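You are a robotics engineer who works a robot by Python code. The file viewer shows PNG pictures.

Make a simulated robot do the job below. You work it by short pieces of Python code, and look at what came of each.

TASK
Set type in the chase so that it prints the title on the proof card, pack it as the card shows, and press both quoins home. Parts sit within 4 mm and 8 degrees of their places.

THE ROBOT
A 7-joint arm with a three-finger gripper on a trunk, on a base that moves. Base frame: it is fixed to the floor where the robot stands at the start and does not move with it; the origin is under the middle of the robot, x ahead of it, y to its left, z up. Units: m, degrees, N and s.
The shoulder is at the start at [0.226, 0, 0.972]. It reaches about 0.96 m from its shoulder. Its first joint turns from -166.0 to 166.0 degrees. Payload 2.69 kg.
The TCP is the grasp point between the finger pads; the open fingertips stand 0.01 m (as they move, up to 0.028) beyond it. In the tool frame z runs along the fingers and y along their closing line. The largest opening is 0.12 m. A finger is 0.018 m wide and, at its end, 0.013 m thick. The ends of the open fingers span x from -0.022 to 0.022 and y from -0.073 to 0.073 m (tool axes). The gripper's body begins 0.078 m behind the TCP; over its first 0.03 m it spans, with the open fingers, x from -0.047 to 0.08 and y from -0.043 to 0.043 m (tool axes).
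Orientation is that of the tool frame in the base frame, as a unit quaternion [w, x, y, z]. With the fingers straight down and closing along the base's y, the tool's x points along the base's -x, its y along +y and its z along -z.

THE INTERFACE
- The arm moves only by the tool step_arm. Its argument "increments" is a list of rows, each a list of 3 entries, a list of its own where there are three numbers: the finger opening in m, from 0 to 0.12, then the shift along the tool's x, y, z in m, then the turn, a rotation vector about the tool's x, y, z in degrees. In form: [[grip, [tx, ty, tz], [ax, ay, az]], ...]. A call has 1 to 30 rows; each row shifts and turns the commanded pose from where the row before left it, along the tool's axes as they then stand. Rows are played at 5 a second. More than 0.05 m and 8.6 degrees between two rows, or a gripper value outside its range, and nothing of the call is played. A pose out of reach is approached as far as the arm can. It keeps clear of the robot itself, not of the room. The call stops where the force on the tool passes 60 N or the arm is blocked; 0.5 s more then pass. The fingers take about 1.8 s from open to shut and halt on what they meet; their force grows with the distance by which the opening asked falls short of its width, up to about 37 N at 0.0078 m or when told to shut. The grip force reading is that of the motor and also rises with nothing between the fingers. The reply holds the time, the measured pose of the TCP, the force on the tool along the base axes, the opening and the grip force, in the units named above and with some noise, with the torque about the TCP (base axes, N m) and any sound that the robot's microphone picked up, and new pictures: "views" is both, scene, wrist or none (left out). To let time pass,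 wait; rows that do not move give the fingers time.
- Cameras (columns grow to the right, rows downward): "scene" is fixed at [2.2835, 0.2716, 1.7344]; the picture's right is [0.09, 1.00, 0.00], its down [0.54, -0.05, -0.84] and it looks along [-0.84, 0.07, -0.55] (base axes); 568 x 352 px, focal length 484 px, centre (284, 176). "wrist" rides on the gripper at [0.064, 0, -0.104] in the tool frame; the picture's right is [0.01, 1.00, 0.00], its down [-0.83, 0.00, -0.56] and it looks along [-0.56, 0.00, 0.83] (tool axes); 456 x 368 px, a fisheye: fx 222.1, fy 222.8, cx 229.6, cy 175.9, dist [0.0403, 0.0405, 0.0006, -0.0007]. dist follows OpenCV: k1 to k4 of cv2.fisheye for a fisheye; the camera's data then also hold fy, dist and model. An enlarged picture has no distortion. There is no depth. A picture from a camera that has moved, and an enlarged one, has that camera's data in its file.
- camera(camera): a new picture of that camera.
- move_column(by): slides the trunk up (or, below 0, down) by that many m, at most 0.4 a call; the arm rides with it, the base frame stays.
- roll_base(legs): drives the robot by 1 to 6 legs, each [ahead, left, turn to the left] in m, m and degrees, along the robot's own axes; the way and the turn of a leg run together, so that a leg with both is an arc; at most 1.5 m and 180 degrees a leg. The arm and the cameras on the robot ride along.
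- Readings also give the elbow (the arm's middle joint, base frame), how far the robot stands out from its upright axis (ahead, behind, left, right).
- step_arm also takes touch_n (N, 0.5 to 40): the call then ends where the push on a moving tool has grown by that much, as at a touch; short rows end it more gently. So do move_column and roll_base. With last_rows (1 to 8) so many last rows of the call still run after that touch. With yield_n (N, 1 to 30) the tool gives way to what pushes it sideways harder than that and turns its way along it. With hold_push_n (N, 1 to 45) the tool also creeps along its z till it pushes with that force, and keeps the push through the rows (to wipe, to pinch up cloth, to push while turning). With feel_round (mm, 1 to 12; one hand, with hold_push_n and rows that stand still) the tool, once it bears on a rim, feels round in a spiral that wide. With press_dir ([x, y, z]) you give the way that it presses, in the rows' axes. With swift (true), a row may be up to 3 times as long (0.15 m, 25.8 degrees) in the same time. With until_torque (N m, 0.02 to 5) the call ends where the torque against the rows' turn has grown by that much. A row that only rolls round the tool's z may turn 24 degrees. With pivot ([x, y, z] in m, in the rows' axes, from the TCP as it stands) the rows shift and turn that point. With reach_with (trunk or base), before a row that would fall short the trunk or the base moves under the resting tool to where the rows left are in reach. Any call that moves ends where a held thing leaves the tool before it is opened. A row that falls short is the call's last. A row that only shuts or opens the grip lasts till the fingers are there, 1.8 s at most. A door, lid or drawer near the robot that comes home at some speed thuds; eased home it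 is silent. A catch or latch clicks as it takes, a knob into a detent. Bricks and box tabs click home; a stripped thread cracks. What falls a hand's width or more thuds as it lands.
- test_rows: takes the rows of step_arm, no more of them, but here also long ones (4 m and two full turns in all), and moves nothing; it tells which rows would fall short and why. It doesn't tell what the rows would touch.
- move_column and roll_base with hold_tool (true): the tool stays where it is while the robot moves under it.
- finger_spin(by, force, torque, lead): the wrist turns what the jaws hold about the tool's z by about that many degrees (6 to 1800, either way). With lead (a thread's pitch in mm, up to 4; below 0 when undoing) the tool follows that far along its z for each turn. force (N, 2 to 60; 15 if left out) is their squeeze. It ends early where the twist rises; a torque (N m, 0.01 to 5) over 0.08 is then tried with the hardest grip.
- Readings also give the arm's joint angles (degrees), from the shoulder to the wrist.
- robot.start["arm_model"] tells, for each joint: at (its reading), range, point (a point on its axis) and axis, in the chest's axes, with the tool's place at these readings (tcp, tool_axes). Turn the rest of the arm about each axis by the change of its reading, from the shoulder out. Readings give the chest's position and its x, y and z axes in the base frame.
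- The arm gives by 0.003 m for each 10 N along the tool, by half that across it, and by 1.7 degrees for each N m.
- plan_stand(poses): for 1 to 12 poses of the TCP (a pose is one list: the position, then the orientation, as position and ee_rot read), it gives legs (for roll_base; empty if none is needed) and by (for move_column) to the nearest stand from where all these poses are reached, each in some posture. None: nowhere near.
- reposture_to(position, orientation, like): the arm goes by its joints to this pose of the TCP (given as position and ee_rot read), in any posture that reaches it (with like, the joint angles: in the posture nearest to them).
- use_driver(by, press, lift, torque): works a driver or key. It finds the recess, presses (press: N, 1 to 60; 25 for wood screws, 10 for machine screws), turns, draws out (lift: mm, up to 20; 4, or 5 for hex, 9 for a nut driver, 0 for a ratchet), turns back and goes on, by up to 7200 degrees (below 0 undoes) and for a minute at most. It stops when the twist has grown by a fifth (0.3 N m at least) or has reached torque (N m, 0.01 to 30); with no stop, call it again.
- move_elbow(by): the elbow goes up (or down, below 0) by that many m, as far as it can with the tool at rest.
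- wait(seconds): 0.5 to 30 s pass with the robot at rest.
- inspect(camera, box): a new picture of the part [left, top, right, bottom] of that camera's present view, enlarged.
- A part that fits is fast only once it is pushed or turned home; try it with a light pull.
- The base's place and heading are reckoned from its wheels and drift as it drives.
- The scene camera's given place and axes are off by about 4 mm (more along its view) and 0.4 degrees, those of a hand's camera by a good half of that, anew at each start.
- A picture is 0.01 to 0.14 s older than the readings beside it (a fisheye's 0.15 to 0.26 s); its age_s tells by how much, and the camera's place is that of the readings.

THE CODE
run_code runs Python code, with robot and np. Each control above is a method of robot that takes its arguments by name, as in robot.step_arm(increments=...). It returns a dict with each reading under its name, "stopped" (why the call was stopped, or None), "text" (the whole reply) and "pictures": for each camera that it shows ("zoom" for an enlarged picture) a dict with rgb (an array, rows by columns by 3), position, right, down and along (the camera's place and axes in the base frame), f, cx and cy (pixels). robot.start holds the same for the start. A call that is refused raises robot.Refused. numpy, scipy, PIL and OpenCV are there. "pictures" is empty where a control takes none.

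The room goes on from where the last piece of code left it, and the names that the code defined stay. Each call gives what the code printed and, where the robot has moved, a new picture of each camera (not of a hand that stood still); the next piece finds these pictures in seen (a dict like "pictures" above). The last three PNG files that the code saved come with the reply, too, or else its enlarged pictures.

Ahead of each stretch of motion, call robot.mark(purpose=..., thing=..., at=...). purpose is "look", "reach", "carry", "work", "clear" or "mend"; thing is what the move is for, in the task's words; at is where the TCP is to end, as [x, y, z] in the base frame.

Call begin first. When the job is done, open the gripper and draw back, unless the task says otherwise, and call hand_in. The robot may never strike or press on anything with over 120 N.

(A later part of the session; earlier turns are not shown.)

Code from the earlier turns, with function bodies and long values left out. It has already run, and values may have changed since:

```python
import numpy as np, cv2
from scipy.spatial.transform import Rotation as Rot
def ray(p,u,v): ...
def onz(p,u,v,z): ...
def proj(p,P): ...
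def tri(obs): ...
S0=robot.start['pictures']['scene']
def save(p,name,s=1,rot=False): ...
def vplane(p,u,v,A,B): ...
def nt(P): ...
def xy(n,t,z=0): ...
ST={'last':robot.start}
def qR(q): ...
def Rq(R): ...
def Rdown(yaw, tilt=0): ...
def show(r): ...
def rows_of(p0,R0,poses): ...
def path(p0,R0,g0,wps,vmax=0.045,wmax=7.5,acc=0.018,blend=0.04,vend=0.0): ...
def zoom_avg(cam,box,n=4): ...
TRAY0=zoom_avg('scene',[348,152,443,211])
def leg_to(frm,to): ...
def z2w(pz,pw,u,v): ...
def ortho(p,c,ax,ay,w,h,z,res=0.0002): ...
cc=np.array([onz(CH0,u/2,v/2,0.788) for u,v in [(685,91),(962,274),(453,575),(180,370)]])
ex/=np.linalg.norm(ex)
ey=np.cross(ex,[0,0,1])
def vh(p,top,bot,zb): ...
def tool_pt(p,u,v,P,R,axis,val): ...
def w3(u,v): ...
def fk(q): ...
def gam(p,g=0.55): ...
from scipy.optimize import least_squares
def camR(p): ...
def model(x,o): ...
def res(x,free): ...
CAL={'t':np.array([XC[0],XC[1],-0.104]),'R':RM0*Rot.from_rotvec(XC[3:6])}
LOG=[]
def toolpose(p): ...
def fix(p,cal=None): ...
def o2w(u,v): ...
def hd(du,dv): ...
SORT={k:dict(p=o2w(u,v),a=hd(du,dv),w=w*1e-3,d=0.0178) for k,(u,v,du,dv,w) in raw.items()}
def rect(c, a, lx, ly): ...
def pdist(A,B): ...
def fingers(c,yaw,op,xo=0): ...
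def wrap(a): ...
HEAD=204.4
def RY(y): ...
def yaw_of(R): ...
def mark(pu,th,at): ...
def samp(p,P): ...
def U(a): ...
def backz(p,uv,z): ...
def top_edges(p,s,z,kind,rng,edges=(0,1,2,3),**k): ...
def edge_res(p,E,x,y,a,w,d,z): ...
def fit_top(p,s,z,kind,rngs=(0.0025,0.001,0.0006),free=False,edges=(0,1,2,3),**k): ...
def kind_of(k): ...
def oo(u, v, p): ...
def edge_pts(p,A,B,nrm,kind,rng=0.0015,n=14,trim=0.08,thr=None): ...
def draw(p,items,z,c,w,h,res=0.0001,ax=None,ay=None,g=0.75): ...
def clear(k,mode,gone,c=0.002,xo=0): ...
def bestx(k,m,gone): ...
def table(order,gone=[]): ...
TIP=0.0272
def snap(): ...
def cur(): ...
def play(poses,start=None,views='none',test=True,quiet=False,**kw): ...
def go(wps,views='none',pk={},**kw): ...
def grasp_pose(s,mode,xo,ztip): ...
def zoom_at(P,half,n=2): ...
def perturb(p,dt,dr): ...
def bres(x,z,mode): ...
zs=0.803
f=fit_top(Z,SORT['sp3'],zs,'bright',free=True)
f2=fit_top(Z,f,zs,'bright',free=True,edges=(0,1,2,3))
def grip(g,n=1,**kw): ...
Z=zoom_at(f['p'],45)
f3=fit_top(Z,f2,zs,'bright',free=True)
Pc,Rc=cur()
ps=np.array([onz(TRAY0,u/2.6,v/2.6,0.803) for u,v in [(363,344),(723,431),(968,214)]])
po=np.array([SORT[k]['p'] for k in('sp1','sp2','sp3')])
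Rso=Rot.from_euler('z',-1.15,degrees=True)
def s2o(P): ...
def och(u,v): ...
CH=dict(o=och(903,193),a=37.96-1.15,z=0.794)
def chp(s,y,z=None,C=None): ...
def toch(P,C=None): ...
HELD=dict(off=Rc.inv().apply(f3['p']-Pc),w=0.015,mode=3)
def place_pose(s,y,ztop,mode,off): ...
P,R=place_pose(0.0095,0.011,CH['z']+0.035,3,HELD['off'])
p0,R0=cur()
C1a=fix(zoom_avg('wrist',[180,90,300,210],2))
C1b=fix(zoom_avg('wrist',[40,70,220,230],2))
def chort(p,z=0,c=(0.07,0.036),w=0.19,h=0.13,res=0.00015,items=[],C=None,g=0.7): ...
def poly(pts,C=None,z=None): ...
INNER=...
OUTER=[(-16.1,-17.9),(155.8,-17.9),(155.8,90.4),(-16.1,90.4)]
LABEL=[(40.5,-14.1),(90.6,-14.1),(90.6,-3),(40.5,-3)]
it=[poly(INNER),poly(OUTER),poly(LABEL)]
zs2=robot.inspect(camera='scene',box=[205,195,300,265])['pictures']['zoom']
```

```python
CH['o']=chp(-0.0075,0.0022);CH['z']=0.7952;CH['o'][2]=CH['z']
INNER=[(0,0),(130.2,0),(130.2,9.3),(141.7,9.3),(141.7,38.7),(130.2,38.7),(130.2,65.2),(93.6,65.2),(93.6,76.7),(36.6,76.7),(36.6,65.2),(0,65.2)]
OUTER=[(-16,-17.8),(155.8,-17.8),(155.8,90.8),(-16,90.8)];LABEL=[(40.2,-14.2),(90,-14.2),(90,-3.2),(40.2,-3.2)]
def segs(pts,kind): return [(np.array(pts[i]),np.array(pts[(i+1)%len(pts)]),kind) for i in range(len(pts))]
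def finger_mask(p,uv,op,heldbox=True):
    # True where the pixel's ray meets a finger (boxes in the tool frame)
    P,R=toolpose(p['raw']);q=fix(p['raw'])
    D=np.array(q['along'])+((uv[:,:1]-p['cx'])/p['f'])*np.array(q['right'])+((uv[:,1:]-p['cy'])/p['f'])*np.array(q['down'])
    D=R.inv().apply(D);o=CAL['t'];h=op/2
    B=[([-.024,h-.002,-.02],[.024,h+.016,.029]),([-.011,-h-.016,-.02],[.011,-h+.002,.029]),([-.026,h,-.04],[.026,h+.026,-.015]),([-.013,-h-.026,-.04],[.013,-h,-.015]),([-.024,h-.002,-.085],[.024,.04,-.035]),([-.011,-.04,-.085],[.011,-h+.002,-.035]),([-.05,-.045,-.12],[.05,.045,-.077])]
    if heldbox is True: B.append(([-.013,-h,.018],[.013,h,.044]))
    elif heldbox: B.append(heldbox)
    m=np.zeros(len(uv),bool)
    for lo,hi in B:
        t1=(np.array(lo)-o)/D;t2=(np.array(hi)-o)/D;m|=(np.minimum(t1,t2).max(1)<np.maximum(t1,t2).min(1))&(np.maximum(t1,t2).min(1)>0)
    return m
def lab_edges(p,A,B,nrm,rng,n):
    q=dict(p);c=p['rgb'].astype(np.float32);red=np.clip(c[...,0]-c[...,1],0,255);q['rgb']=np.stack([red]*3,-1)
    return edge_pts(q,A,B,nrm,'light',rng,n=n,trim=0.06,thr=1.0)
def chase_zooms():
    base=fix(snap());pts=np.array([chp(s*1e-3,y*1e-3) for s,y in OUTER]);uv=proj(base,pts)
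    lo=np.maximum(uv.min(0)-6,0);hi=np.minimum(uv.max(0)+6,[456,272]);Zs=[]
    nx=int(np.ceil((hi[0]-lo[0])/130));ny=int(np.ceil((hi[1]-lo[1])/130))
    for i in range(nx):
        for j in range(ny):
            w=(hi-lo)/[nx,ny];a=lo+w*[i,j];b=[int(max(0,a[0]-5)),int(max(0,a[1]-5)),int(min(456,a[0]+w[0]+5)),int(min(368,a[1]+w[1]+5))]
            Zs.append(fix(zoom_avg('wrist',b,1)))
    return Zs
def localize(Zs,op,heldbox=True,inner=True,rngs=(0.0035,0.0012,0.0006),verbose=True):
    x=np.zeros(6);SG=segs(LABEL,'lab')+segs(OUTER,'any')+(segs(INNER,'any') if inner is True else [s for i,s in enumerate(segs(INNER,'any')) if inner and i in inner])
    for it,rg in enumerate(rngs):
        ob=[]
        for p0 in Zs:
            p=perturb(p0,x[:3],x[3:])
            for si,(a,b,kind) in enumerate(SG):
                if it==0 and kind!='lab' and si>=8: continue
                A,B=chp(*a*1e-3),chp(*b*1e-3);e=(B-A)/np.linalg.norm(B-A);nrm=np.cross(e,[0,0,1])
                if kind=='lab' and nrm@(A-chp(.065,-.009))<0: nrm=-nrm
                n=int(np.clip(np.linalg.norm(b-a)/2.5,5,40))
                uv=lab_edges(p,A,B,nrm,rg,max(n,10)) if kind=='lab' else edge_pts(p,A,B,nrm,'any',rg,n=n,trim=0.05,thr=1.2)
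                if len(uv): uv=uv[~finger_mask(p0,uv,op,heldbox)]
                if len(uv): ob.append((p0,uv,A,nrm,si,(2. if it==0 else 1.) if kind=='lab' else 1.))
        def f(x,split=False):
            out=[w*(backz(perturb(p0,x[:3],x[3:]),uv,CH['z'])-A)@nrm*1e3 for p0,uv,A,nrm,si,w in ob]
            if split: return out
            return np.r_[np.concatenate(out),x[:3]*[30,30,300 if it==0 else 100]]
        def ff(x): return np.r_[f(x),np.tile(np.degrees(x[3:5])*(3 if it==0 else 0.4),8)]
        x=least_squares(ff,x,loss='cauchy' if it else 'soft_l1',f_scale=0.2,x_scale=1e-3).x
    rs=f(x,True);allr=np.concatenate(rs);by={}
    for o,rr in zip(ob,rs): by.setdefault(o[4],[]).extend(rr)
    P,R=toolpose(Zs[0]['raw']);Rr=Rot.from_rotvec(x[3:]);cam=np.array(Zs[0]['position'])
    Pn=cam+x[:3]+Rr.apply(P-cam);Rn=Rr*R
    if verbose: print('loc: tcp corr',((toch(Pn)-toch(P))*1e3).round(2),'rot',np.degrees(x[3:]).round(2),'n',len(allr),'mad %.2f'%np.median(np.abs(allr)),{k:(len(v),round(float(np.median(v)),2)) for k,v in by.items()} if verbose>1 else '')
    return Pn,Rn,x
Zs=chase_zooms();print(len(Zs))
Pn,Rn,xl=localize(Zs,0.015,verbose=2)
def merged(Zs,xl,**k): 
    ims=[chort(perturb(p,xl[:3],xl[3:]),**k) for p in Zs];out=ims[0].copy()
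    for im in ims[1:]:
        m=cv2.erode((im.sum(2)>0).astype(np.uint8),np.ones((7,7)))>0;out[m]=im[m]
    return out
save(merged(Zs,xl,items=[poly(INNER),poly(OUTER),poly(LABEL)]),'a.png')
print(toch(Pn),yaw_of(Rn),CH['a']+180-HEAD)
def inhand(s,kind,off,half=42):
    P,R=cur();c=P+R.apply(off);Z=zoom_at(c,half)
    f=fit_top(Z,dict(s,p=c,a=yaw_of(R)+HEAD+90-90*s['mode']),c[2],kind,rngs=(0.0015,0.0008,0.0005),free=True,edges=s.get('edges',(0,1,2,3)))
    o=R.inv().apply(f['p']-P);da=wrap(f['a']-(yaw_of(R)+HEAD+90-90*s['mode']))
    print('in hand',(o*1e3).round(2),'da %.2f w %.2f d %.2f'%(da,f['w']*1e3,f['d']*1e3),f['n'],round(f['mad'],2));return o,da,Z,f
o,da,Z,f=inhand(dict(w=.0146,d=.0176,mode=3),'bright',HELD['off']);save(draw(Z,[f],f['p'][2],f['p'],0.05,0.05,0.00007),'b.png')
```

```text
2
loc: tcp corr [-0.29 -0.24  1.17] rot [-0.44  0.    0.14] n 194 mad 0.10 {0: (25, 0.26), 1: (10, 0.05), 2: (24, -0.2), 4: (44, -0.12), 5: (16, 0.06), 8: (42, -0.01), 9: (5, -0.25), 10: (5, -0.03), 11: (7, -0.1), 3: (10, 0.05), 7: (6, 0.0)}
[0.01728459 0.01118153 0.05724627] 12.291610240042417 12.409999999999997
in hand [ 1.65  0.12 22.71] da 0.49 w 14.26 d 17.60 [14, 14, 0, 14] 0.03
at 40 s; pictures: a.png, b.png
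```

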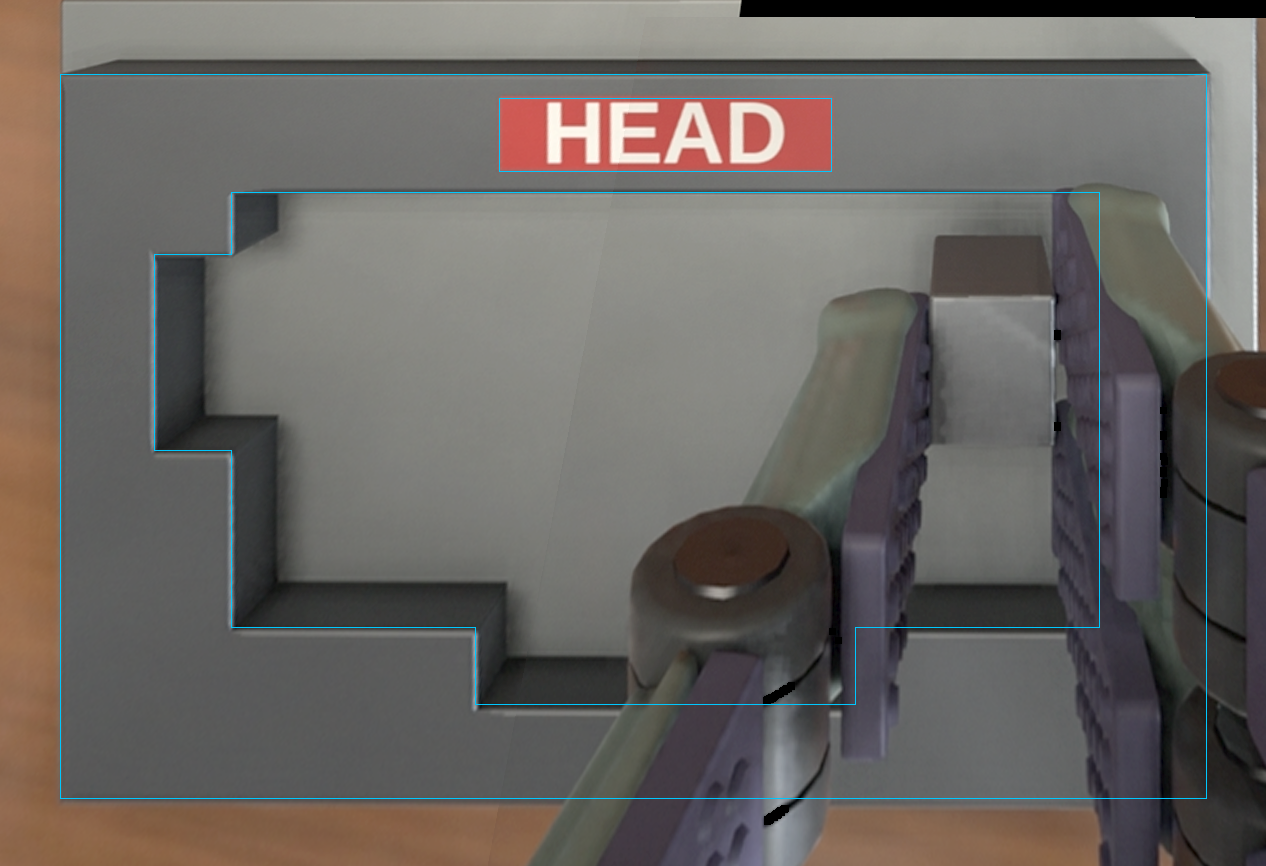

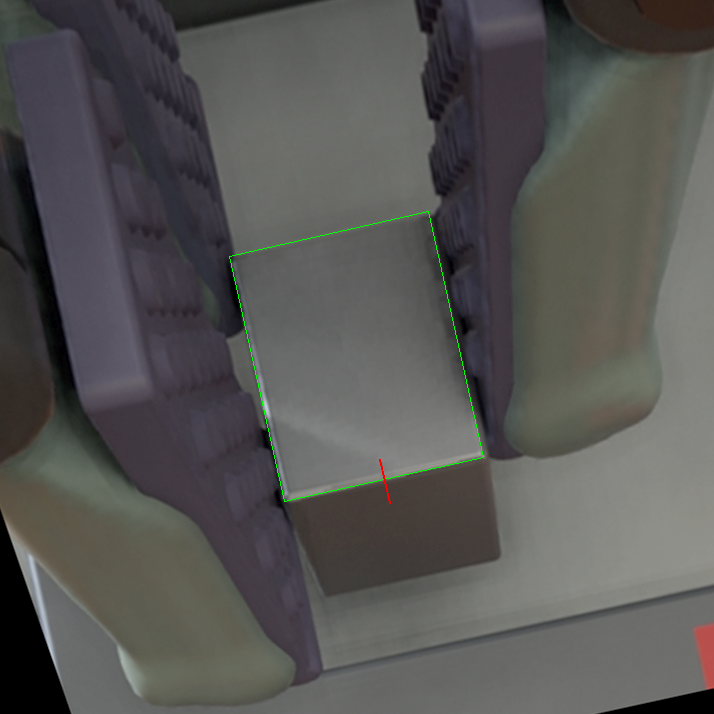

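```python
def finger_mask(p,uv,op,heldbox=True):
    P,R=toolpose(p['raw']);q=fix(p['raw'])
    D=np.array(q['along'])+((uv[:,:1]-p['cx'])/p['f'])*np.array(q['right'])+((uv[:,1:]-p['cy'])/p['f'])*np.array(q['down'])
    D=R.inv().apply(D);o=CAL['t'];h=op/2
    B=[([-.024,h-.0015,-.02],[.024,h+.015,.029]),([-.011,-h-.015,-.02],[.011,-h+.0015,.029]),([-.026,h,-.04],[.026,h+.024,-.017]),([-.013,-h-.024,-.04],[.013,-h,-.017]),([-.024,h,-.08],[.024,.032,-.035]),([-.011,-.032,-.08],[.011,-h,-.035])]
    if heldbox is True: B.append(([-.013,-h,.018],[.013,h,.044]))
    elif heldbox: B.append(heldbox)
    m=(p['cy']-uv[:,1])/p['f']<-0.42
    for lo,hi in B:
        t1=(np.array(lo)-o)/D;t2=(np.array(hi)-o)/D;m|=(np.minimum(t1,t2).max(1)<np.maximum(t1,t2).min(1))&(np.maximum(t1,t2).min(1)>0)
    return m
Pn,Rn,xl=localize(Zs,0.015,verbose=2)
save(merged(Zs,xl,items=[poly(INNER),poly(OUTER),poly(LABEL)]),'a.png')
print(toch(Pn),yaw_of(Rn),Rn.apply([0,0,1]))
```

```text
loc: tcp corr [-0.41  0.26  0.22] rot [-0.04  0.    0.02] n 279 mad 0.14 {0: (25, 0.25), 1: (10, 0.02), 2: (24, -0.2), 4: (44, -0.19), 5: (40, 0.05), 6: (14, -0.04), 8: (43, 0.0), 9: (5, -0.29), 10: (5, 0.01), 11: (11, -0.09), 12: (5, -0.0), 13: (10, -0.24), 14: (14, 0.03), 15: (5, -0.24), 3: (10, -0.0), 7: (7, -0.41), 18: (7, 0.2)}
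[0.01716197 0.01168534 0.05629813] 12.176763137065905 [ 0.00245678 -0.00344346 -0.99999105]
at 40 s; pictures: a.png
```

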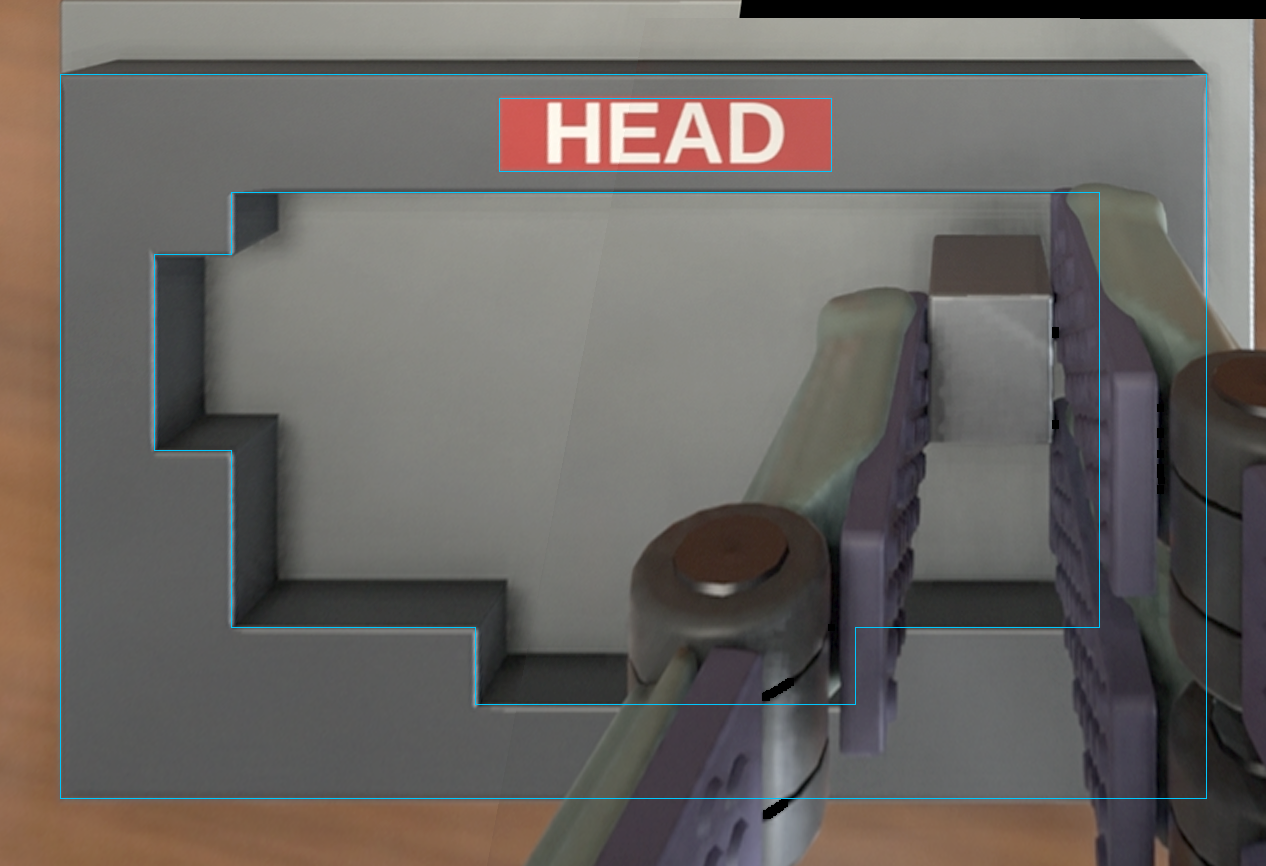

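```python
def goto(start,wps,pk={},**kw):
    return play(path(start[0],start[1],ST['g'],wps,**pk),start=start,**kw)
def where(op,off=None,heldbox=True,inner=True,show_=None,items=[],rngs=(0.0035,0.0012,0.0006),verbose=True):
    Zs=chase_zooms();Pn,Rn,xl=localize(Zs,op,heldbox,inner,rngs,verbose)
    ST['Zs']=Zs;ST['xl']=xl;ST['loc']=(Pn,Rn)
    txt='   tcp in chase %s yaw %.2f tilt %s'%((toch(Pn)*1e3).round(2),wrap(yaw_of(Rn)+HEAD-CH['a']+90),np.degrees(Rn.apply([0,0,1])[:2]).round(2))
    if off is not None: txt+=' held top %s'%((toch(Pn+Rn.apply(off))*1e3).round(2))
    print(txt)
    if show_: save(merged(Zs,xl,items=[poly(INNER)]+items),show_)
    return Pn,Rn
HELD['off']=np.array([0.00165,0.0001,0.0227])
P,R=place_pose(0.009,0.0105,CH['z']+0.012,3,HELD['off'])
mark('carry','space',P)
r=goto((Pn,Rn),[(P+[0,0,0.019],R,0.011),(P,R,0.011)],pk=dict(vmax=0.005,blend=0.003),touch_n=4)
Pn,Rn=where(0.015,HELD['off'],show_='a.png')
Z=zoom_at(Pn+Rn.apply(HELD['off']),45);save(Z,'b.png',2,True)
zs2=robot.inspect(camera='scene',box=[215,205,290,255])['pictures']['zoom'];save(zs2,'c.png',2)
```

```text
t41.3 stop None ntz [ 1.2119 -0.2218  0.8297] yaw 12.67 F [0.2, 0.0, -1.3] open 0.0152 gf 14.5 []
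    err [-0.2  1.3 -0.2] [ 0.47 -0.12  0.26] cam-read [-1.3  2.   0.8] q [-98.7, 96.5, 80.8, 105.8, -99.3, -97.2, -22.6] elb [ 1.57 -0.25  1.01] rows 6
loc: tcp corr [-1.33  0.52  1.96] rot [-0.06  0.04 -0.06] n 397 mad 0.10 
   tcp in chase [ 9.05 12.57 36.44] yaw -89.80 tilt [0.09 0.4 ] held top [ 9.07 10.79 13.75]
at 41 s; pictures: scene, wrist, a.png, b.png, c.png
```

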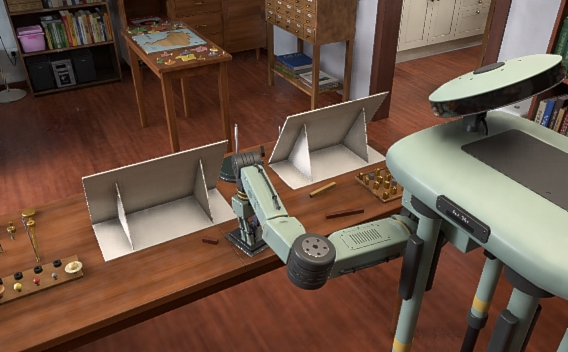

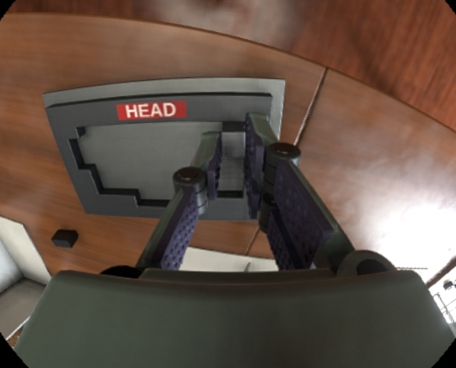

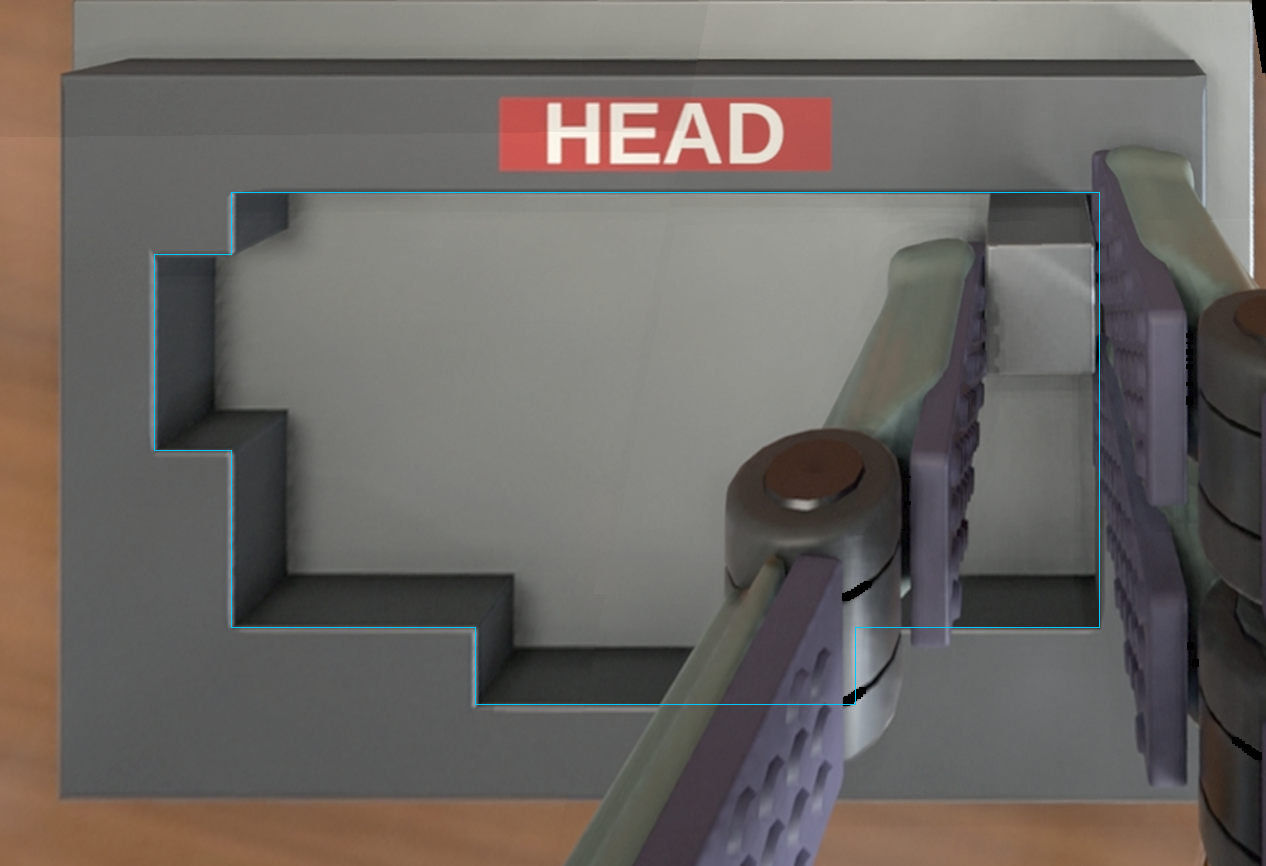

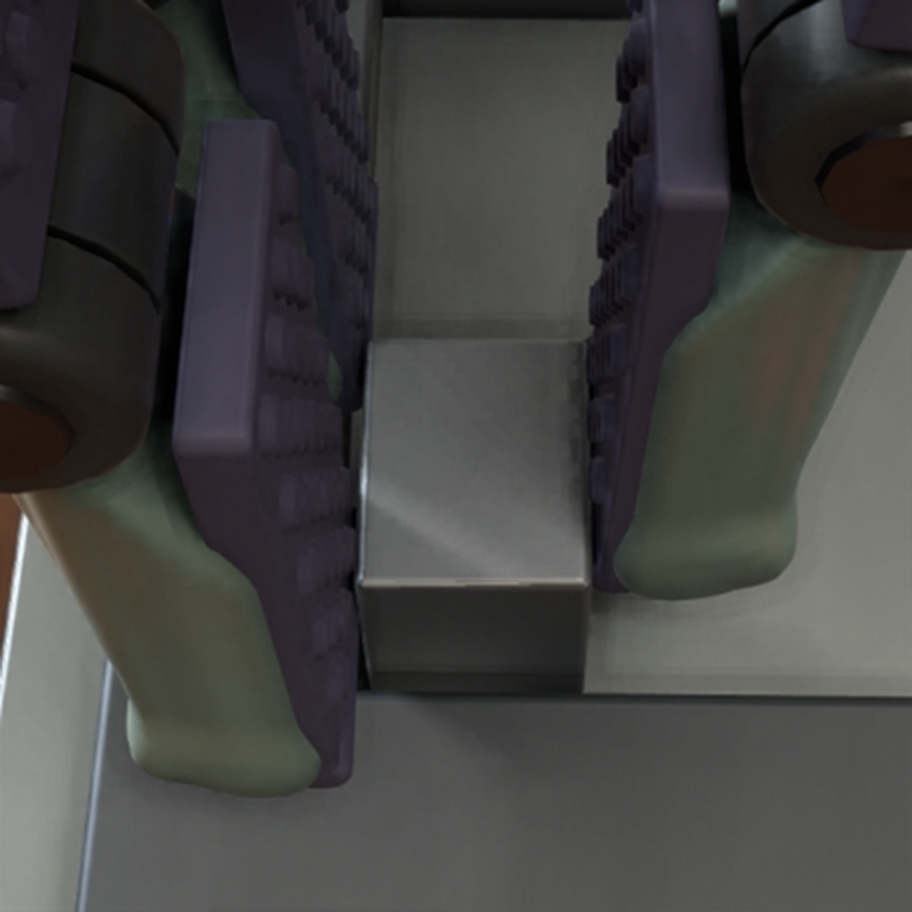

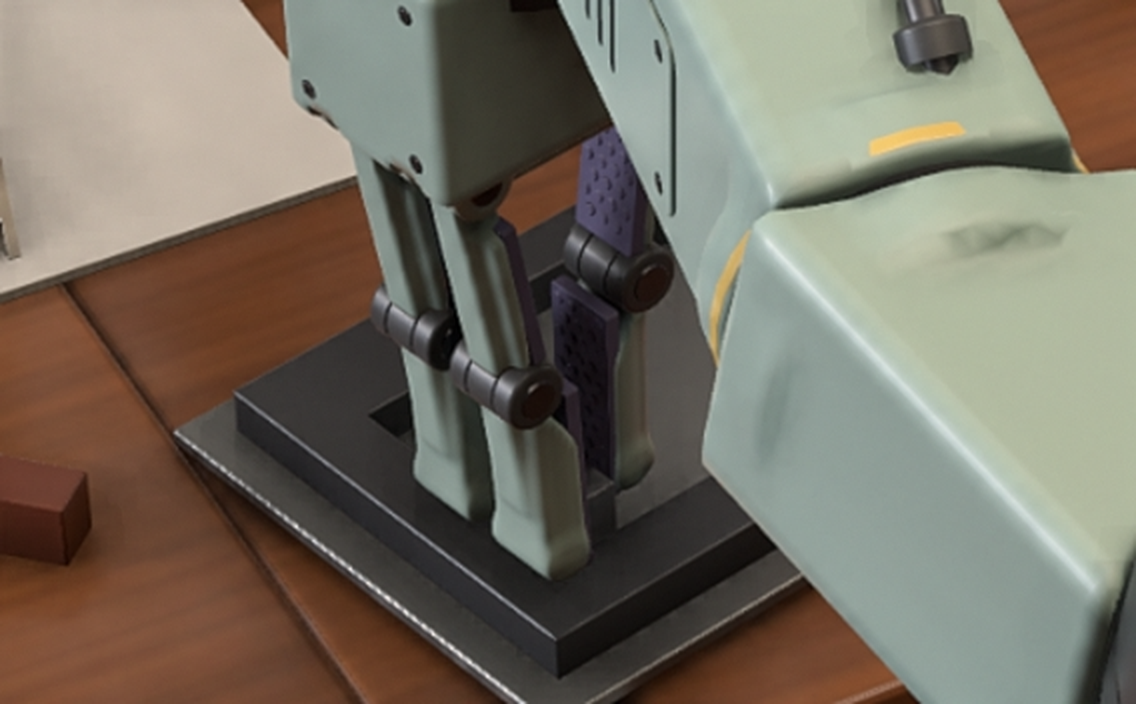

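```python
print(snap()['age_s'])
r=robot.wait(seconds=0.5);ST['last']=r;print(r['position'],r['wrist_force'],snap()['age_s'],toch(cur()[0]))
Pn,Rn=where(0.015,HELD['off'],show_='a.png',verbose=2)
```

```text
0.227
[1.1974, 0.2973, 0.8293] [0.2, 0.2, -0.3] 0.205 [0.01027122 0.01204175 0.03492476]
loc: tcp corr [-1.39  0.52 -1.48] rot [-0.    0.08 -0.05] n 400 mad 0.10 {0: (22, 0.16), 1: (16, 0.05), 2: (37, -0.15), 4: (42, -0.24), 5: (73, 0.1), 8: (59, -0.0), 9: (10, -0.42), 10: (10, -0.21), 11: (22, -0.2), 12: (10, -0.04), 13: (20, -0.25), 14: (28, -0.07), 15: (9, -0.2), 6: (20, 0.05), 16: (3, 0.26), 3: (10, -0.08), 7: (2, -0.19), 18: (7, 0.19)}
   tcp in chase [ 8.88 12.56 33.44] yaw -89.79 tilt [0.03 0.41] held top [ 8.91 10.8  10.75]
at 42 s; pictures: scene, wrist, a.png
```

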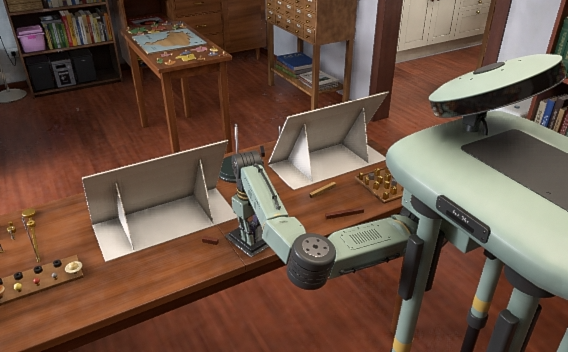

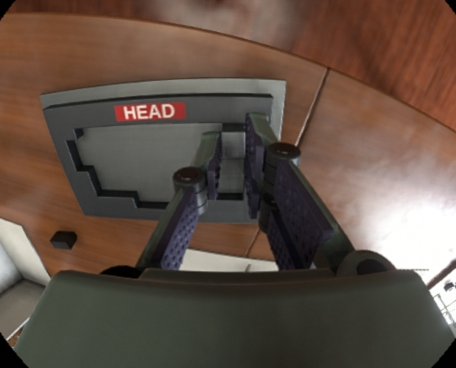

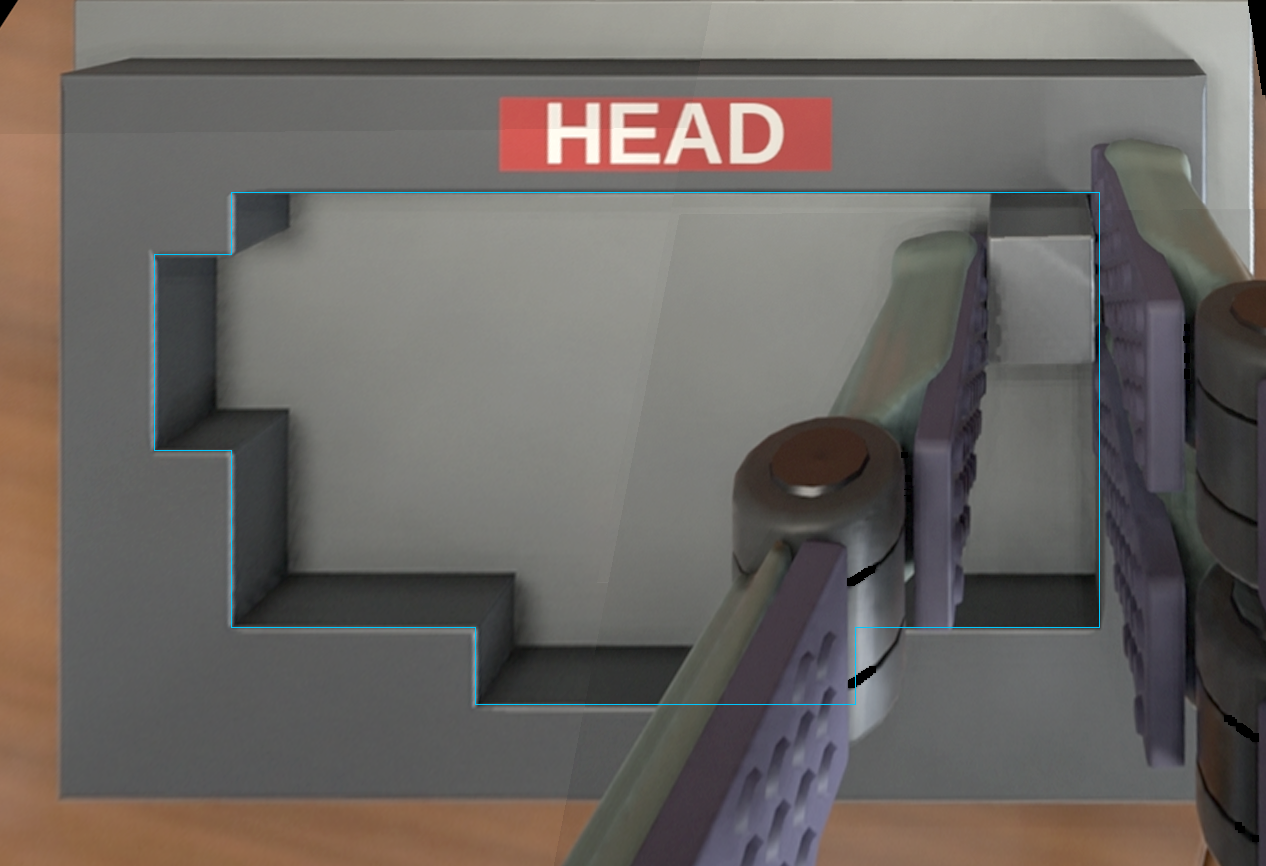

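```python
def play(poses,start=None,views='none',test=True,settle=2,**kw):
    p0,R0=start or cur();poses=list(poses)+[poses[-1]]*settle;rows=rows_of(p0,R0,poses)
    if test and len(rows)<=30:
        t=robot.test_rows(increments=rows)['text']
        if not t.startswith('every'): raise RuntimeError(t)
    n=int(np.ceil(len(rows)/30));m=int(np.ceil(len(rows)/n))
    for i in range(0,len(rows),m):
        r=robot.step_arm(increments=rows[i:i+m],views=views,**kw);ST['last']=r
        if r['stopped']: break
    ST['g']=poses[-1][2];P,R=cur();LOG.append(({k:v for k,v in r.items() if k!='pictures'},{k:v for k,v in ST['pic'].items() if k!='rgb'}))
    extra=[l for l in r['text'].split('\n') if any(w in l for w in ('sound','mean','touch','heard','click','thud'))]
    print('t%.1f'%r['time_s'],'stop',r['stopped'],'ntz',nt(P).round(4),'yaw %.2f'%yaw_of(R),'F',r['wrist_force'],'open',r['opening'],'gf',r['grasp_force'],extra)
    print('    q',r['joint angles'],'elb',nt(r['elbow']).round(2),'rows',len(rows))
    return r
def cv_(ds,dy,dz): return (ds*U(CH['a']+90)-dy*U(CH['a'])+np.array([0,0,dz]))*1e-3
def steps(start,ds,g=None,**kw):
    P,R=start;poses=[]
    for d in ds: P=P+cv_(*d);poses.append((P,R,ST['g'] if g is None else g))
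    return play(poses,start=start,**kw)
mark('carry','space',Pn+cv_(-1.1,0,-3.5))
r=steps((Pn,Rn),[(-.6,0,-1),(-.5,0,-1)]+[(0,0,-0.7)]*6,touch_n=2.5)
Pn,Rn=where(0.015,HELD['off'],show_='a.png')
Z=zoom_at(Pn+Rn.apply(HELD['off']),45);save(Z,'b.png',2,True)
print(r['text'])
```

```text
t43.4 stop stopped in row 5: the force on the tool changed by as much as was asked; the commanded pose now lies on the row's line, as far along as the tool got ntz [ 1.2122 -0.2225  0.8269] yaw 12.66 F [-0.1, 0.1, -0.2] open 0.0152 gf 14.5 []
    q [-98.9, 96.9, 81.4, 106.0, -99.4, -96.5, -22.4] elb [ 1.57 -0.25  1.02] rows 10
loc: tcp corr [-1.37  0.26 -0.63] rot [-0.09  0.09 -0.03] n 398 mad 0.10 
   tcp in chase [ 8.21 12.12 31.1 ] yaw -89.78 tilt [-0.    0.35] held top [ 8.22 10.39  8.4 ]
time_s: 43.4
position: [1.1972, 0.2969, 0.8257]
ee_rot: [-0.004, 0.948, 0.317, 0.003]
wrist_force: [-0.1, 0.1, -0.2]
ft_torque: [0.0, -0.01, 0.03]
opening: 0.0152
grasp_force: 14.5
joint angles: [-98.9, 96.9, 81.4, 106.0, -99.4, -96.5, -22.4]
elbow: [1.5331, 0.4191, 1.0192]
joints allow a turn about the tool's z of: [190.0, -150.0]
trunk travel left (down, up): [-0.546, 0.067]
robot x, y, heading: [1.5861, 0.8266, -157.2]
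stands out: [0.613, 0.306, 0.426, 0.306]
chest position: [1.4677, 0.7809, 0.969]
chest axes: [[-0.9225, -0.3859, 0.0], [0.3859, -0.9225, 0.0], [0.0, 0.0, 1.0]]
stopped in row 5: the force on the tool changed by as much as was asked; the commanded pose now lies on the row's line, as far along as the tool got
at 43 s; pictures: scene, wrist, a.png, b.png
```

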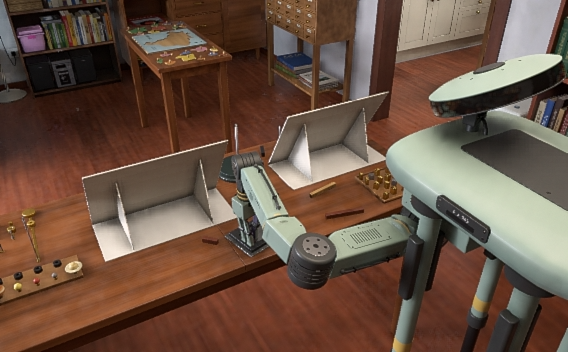

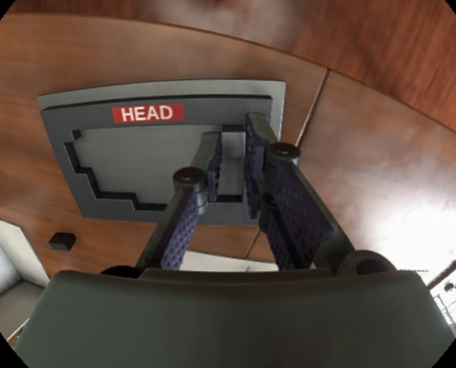

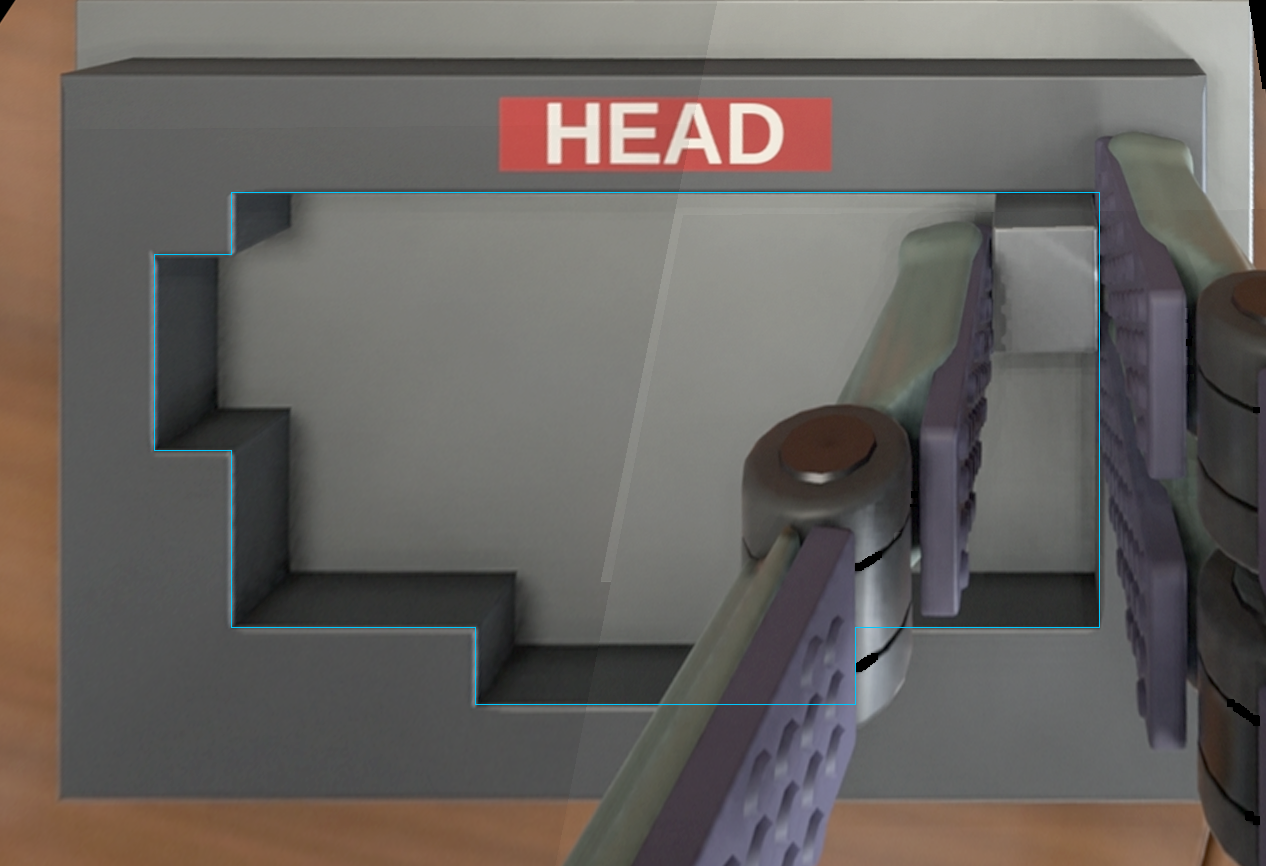

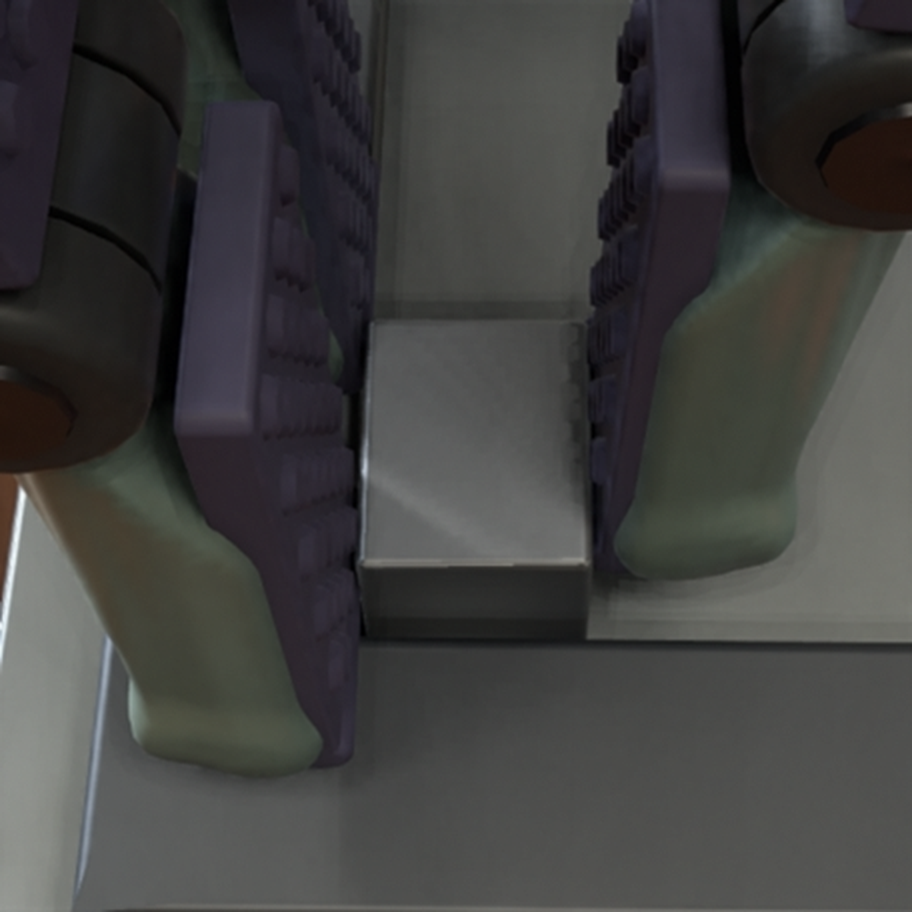

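```python
CH['z']=0.7958;CH['o']=chp(0.0013,-0.0003);CH['o'][2]=CH['z'];DEPTH=0.0105
ST['yaw']=12.5
def path2(P0,R0,wps,vmax=0.047,wmax=8.3,acc=0.02,blend=0.03,vend=0.002):
    """wps: (pos, unwrapped yaw, grip)"""
    y0=ST['yaw']+wrap(yaw_of(R0)-ST['yaw'])
    X=np.array([[*P0,y0]]+[[*w[0],w[1]] for w in wps],float);G=[ST['g']]+[w[2] for w in wps]
    L=[max(np.linalg.norm(X[i+1,:3]-X[i,:3]),abs(X[i+1,3]-X[i,3])*vmax/wmax,1e-5) for i in range(len(wps))]
    S=np.r_[0,np.cumsum(L)];s=np.linspace(0,S[-1],3000)
    Y=np.stack([np.interp(s,S,X[:,k]) for k in range(4)],1)
    for i in range(1,len(wps)):
        b=min(blend,L[i-1]*0.45,L[i]*0.45);m=(s>S[i]-b)&(s<S[i]+b);u=((s[m]-S[i]+b)/(2*b))[:,None]
        a=X[i]+(X[i-1]-X[i])*b/L[i-1];c=X[i]+(X[i+1]-X[i])*b/L[i]
        Y[m]=(1-u)**2*a+2*u*(1-u)*X[i]+u**2*c
    v=np.minimum(vmax,np.minimum(np.sqrt(2*acc*0.6*s+0.003**2),np.sqrt(2*acc*0.5*(S[-1]-s)+vend**2)))
    T=np.r_[0,np.cumsum(np.diff(s)/(0.5*(v[1:]+v[:-1])))];N=max(1,int(np.ceil(T[-1])))
    tl=(R0*RY(y0).inv()).as_rotvec();out=[]
    for k in range(1,N+1):
        sk=np.interp(T[-1]*k/N,T,s);y=np.array([np.interp(sk,s,Y[:,j]) for j in range(4)])
        gi=min(np.searchsorted(S,sk-1e-9),len(G)-1)
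        out.append((y[:3],Rot.from_rotvec(tl*(1-min(1,1.5*k/N)))*RY(y[3]),G[max(gi,1)]))
    return out
def move(start,wps,pre=[],pk={},**kw):
    P0,R0=(pre[-1][0],pre[-1][1]) if pre else start
    r=play(list(pre)+path2(P0,R0,wps,**pk),start=start,**kw)
    if not r['stopped']: ST['yaw']=wps[-1][1]
    return r
ZS=0.8045;GONE=['sp3'];UP=np.array([0,0,1.])
def near(a,ref): return ref+wrap(a-ref)
def gpose(s,mode,xo,ztip,yref,yo=0,dyaw=0):
    y=near(s['a']-90+90*mode-HEAD+dyaw,yref);R=RY(y);return np.r_[s['p'][:2],ztip+TIP]+R.apply([xo,yo,0]),y
def gw(k,mode): return SORT[k]['d'] if mode%2==0 else SORT[k]['w']
def to_hover(k,mode,xo,yref,name,c=0.002,start=None):
    start=start or cur();P,y=gpose(SORT[k],mode,xo,ZS+0.011,yref);op=gw(k,mode)+2*c+0.0005
    JOB.update(k=k,mode=mode,xo=xo,yref=y,op=op,name=name)
    mark('reach',name,P-0.0155*UP)
    p0=start[0]
    return move(start,[(np.r_[p0[:2],0.872],ST['yaw'],ST['g']),(np.r_[P[:2],0.872],y,op),(P,y,op)])
JOB={}
def measure(k,img='a.png',z0=None):
    z0=z0 or ZS;s=SORT[k];P,R=cur();Zw=zoom_at(s['p'],85,1);Z=zoom_at(s['p'],42,2)
    f=fit_top(Z,s,z0,kind_of(k),rngs=(0.003,0.0012,0.0005),free=True);sh=f['p']-np.r_[s['p'][:2],z0]
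    got={k:f}
    for j,o in SORT.items():
        if j==k or j in GONE or j.startswith('sp') or j in('R1','R2') and 'ok' not in o: continue
        uv=proj(Zw,[np.r_[c,z0]+sh for c in rect(o['p'],o['a'],o['d'],o['w'])])
        if (uv<6).any() or (uv>450).any() or finger_mask(Zw,uv,JOB['op'],False).any(): continue
        g=fit_top(Zw,dict(o,p=o['p']+sh),z0,'ink',rngs=(0.0015,0.0008,0.0005),free=True)
        if min(g['n'])>=4 and g['mad']<0.1: got[j]=g
    ks=list(got);rt=[]
    for i,a in enumerate(ks):
        for b in ks[i+1:]:
            D=np.linalg.norm((SORT[a]['p']-SORT[b]['p'])[:2])
            if D>0.045: rt.append(np.linalg.norm((got[a]['p']-got[b]['p'])[:2])/D)
    cz=Z['position'][2];zmap=cz-(cz-z0)/np.median(rt) if len(rt)>2 else np.nan
    zsz=cz-(cz-z0)*0.018/np.median([g['d'] for j,g in got.items() if not j.startswith('sp')] or [np.nan])
    zrd=z0+(P[2]-ST['last']['position'][2])
    z=zmap if np.isfinite(zmap) else (z0+zrd)/2
    f=fit_top(Z,f,z,kind_of(k),rngs=(0.0015,0.0006),free=True)
    print('meas',k,'shift',(nt(f['p']-s['p'])*1e3).round(2)[:2],'da %.2f w%.2f d%.2f'%(f['a']-s['a'],f['w']*1e3,f['d']*1e3),f['n'],'z map %.4f (%d, sd %.4f) size %.4f read %.4f'%(zmap,len(rt),np.std(rt) if rt else 0,zsz,zrd),ks)
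    JOB.update(f=f,z=z,start=(P,R))
    yw=f['a']-90+90*JOB['mode']+JOB.get('dyaw',0)
    Rg=Rdown(yw);cc_=f['p']+Rg.apply([0,JOB.get('yo',0),0])
    others=[dict(o,p=o['p']+f['p']-s['p']) for j,o in SORT.items() if j!=k and j not in GONE and np.linalg.norm(o['p']-s['p'])<0.06]
    fg=fingers(cc_,yw,JOB['op']-0.0004,JOB['xo'])
    print('   clearance',sorted([(round(1e3*min(pdist(F,rect(o['p'],o['a'],o['d'],o['w'])) for F in fg),1)) for o in others])[:3])
    if img: save(np.hstack([draw(Z,[f],z,f['p'],0.04,0.04,0.04/640),draw(Zw,[f]+others+fg,z,f['p'],0.09,0.09,0.09/640)]),img)
    return f
# finish the space
mark('clear','space',Pn+0.04*UP)
P1=Pn+cv_(-0.7,-0.7,0)
r=play([(P1,Rn,0.011),(P1,Rn,0.0205)],start=(Pn,Rn),settle=0)
r=to_hover('C',3,0.001,-96,'letter C')
f=measure('C')
```

```text
t44.1 stop None ntz [ 1.2134 -0.2246  0.8264] yaw 12.70 F [-0.5, -0.2, -0.4] open 0.0206 gf 0.3 []
    q [-99.1, 96.9, 81.4, 106.0, -99.4, -96.5, -22.3] elb [ 1.57 -0.25  1.02] rows 2
t48.4 stop None ntz [1.2333 0.3653 0.8448] yaw -95.66 F [0.1, -0.5, -0.2] open 0.0178 gf 0.1 ['mean force: [0.26, 0.16, -0.33]']
    q [-24.8, 103.8, 80.7, 118.5, -106.4, -91.4, -1.0] elb [1.23 0.   1.06] rows 21
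meas C shift [-0.01 -0.28] da 0.18 w13.02 d18.05 [14, 14, 14, 10] z map nan (1, sd 0.0000) size 0.8051 read 0.8045 ['C', 'P', 'U']
   clearance [np.float64(5.1), np.float64(13.7), np.float64(14.0)]
at 48 s; pictures: scene, wrist, a.png
```

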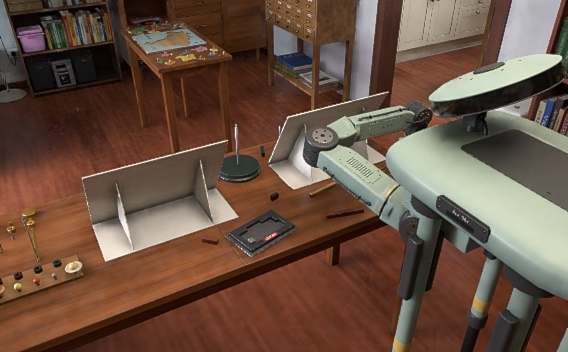

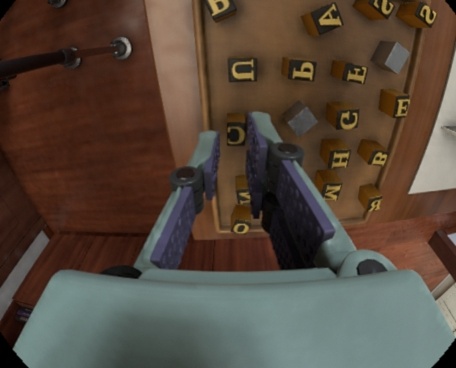

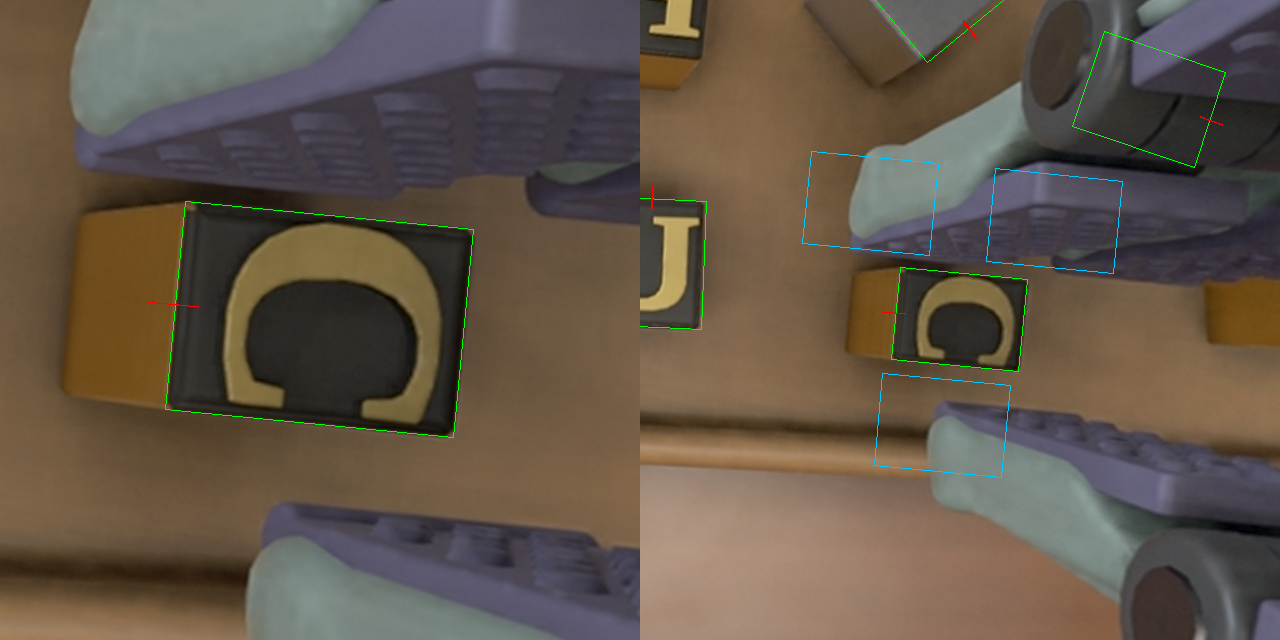

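```python
def pick(depth=0.0045,sq=0.0042,img='a.png'):
    k,mode,f,z=JOB['k'],JOB['mode'],JOB['f'],JOB['z'];start=JOB['start']
    P,y=gpose(f,mode,JOB['xo'],z-depth,JOB['yref'],JOB.get('yo',0),JOB.get('dyaw',0));R=RY(y)
    mark('reach',JOB['name'],P)
    poses=[(P+0.0115*UP,R,JOB['op']),(P+0.008*UP,R,JOB['op']),(P+0.004*UP,R,JOB['op']),(P+0.001*UP,R,JOB['op']),(P,R,JOB['op'])]
    r=play(poses,start=start,settle=1,touch_n=4);ST['yaw']=y
    if r['stopped']: return False
    JOB['g']=gw(k,mode)-sq
    r=grip(JOB['g'],2)
    off=np.array([-JOB['xo'],0,TIP-depth])
    ww=dict(w=f['w'],d=f['d'],mode=mode)
    o,da,Z,g=inhand(ww,kind_of(k),off)
    HELD.update(off=o,da=da,k=k,mode=mode,w=SORT[k]['w'],g=JOB['g'],open=r['opening'],fit=ww);GONE.append(k)
    save(np.hstack([draw(Z,[g],g['p'][2],g['p'],0.04,0.04,0.04/640),cv2.resize(Z['rgb'][::-1,::-1],(640,640),interpolation=cv2.INTER_CUBIC)]),img)
    return True
JOB['z']=0.8048
pick()
```

```text
t50.1 stop None ntz [1.2315 0.3627 0.827 ] yaw -95.68 F [0.5, -0.9, 0.4] open 0.0178 gf 0.1 []
    q [-25.2, 102.7, 83.1, 119.3, -104.2, -89.7, -0.9] elb [ 1.22 -0.    1.05] rows 6
t51.1 stop None F [0.3, -0.2, 0.7] T [-0.01, 0.03, 0.02] open 0.0131 gf 18.8 []
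in hand [-2.06  0.1  22.7 ] da 0.10 w 13.02 d 18.18 [14, 0, 14, 3] 0.0
at 51 s; pictures: scene, wrist, a.png
```

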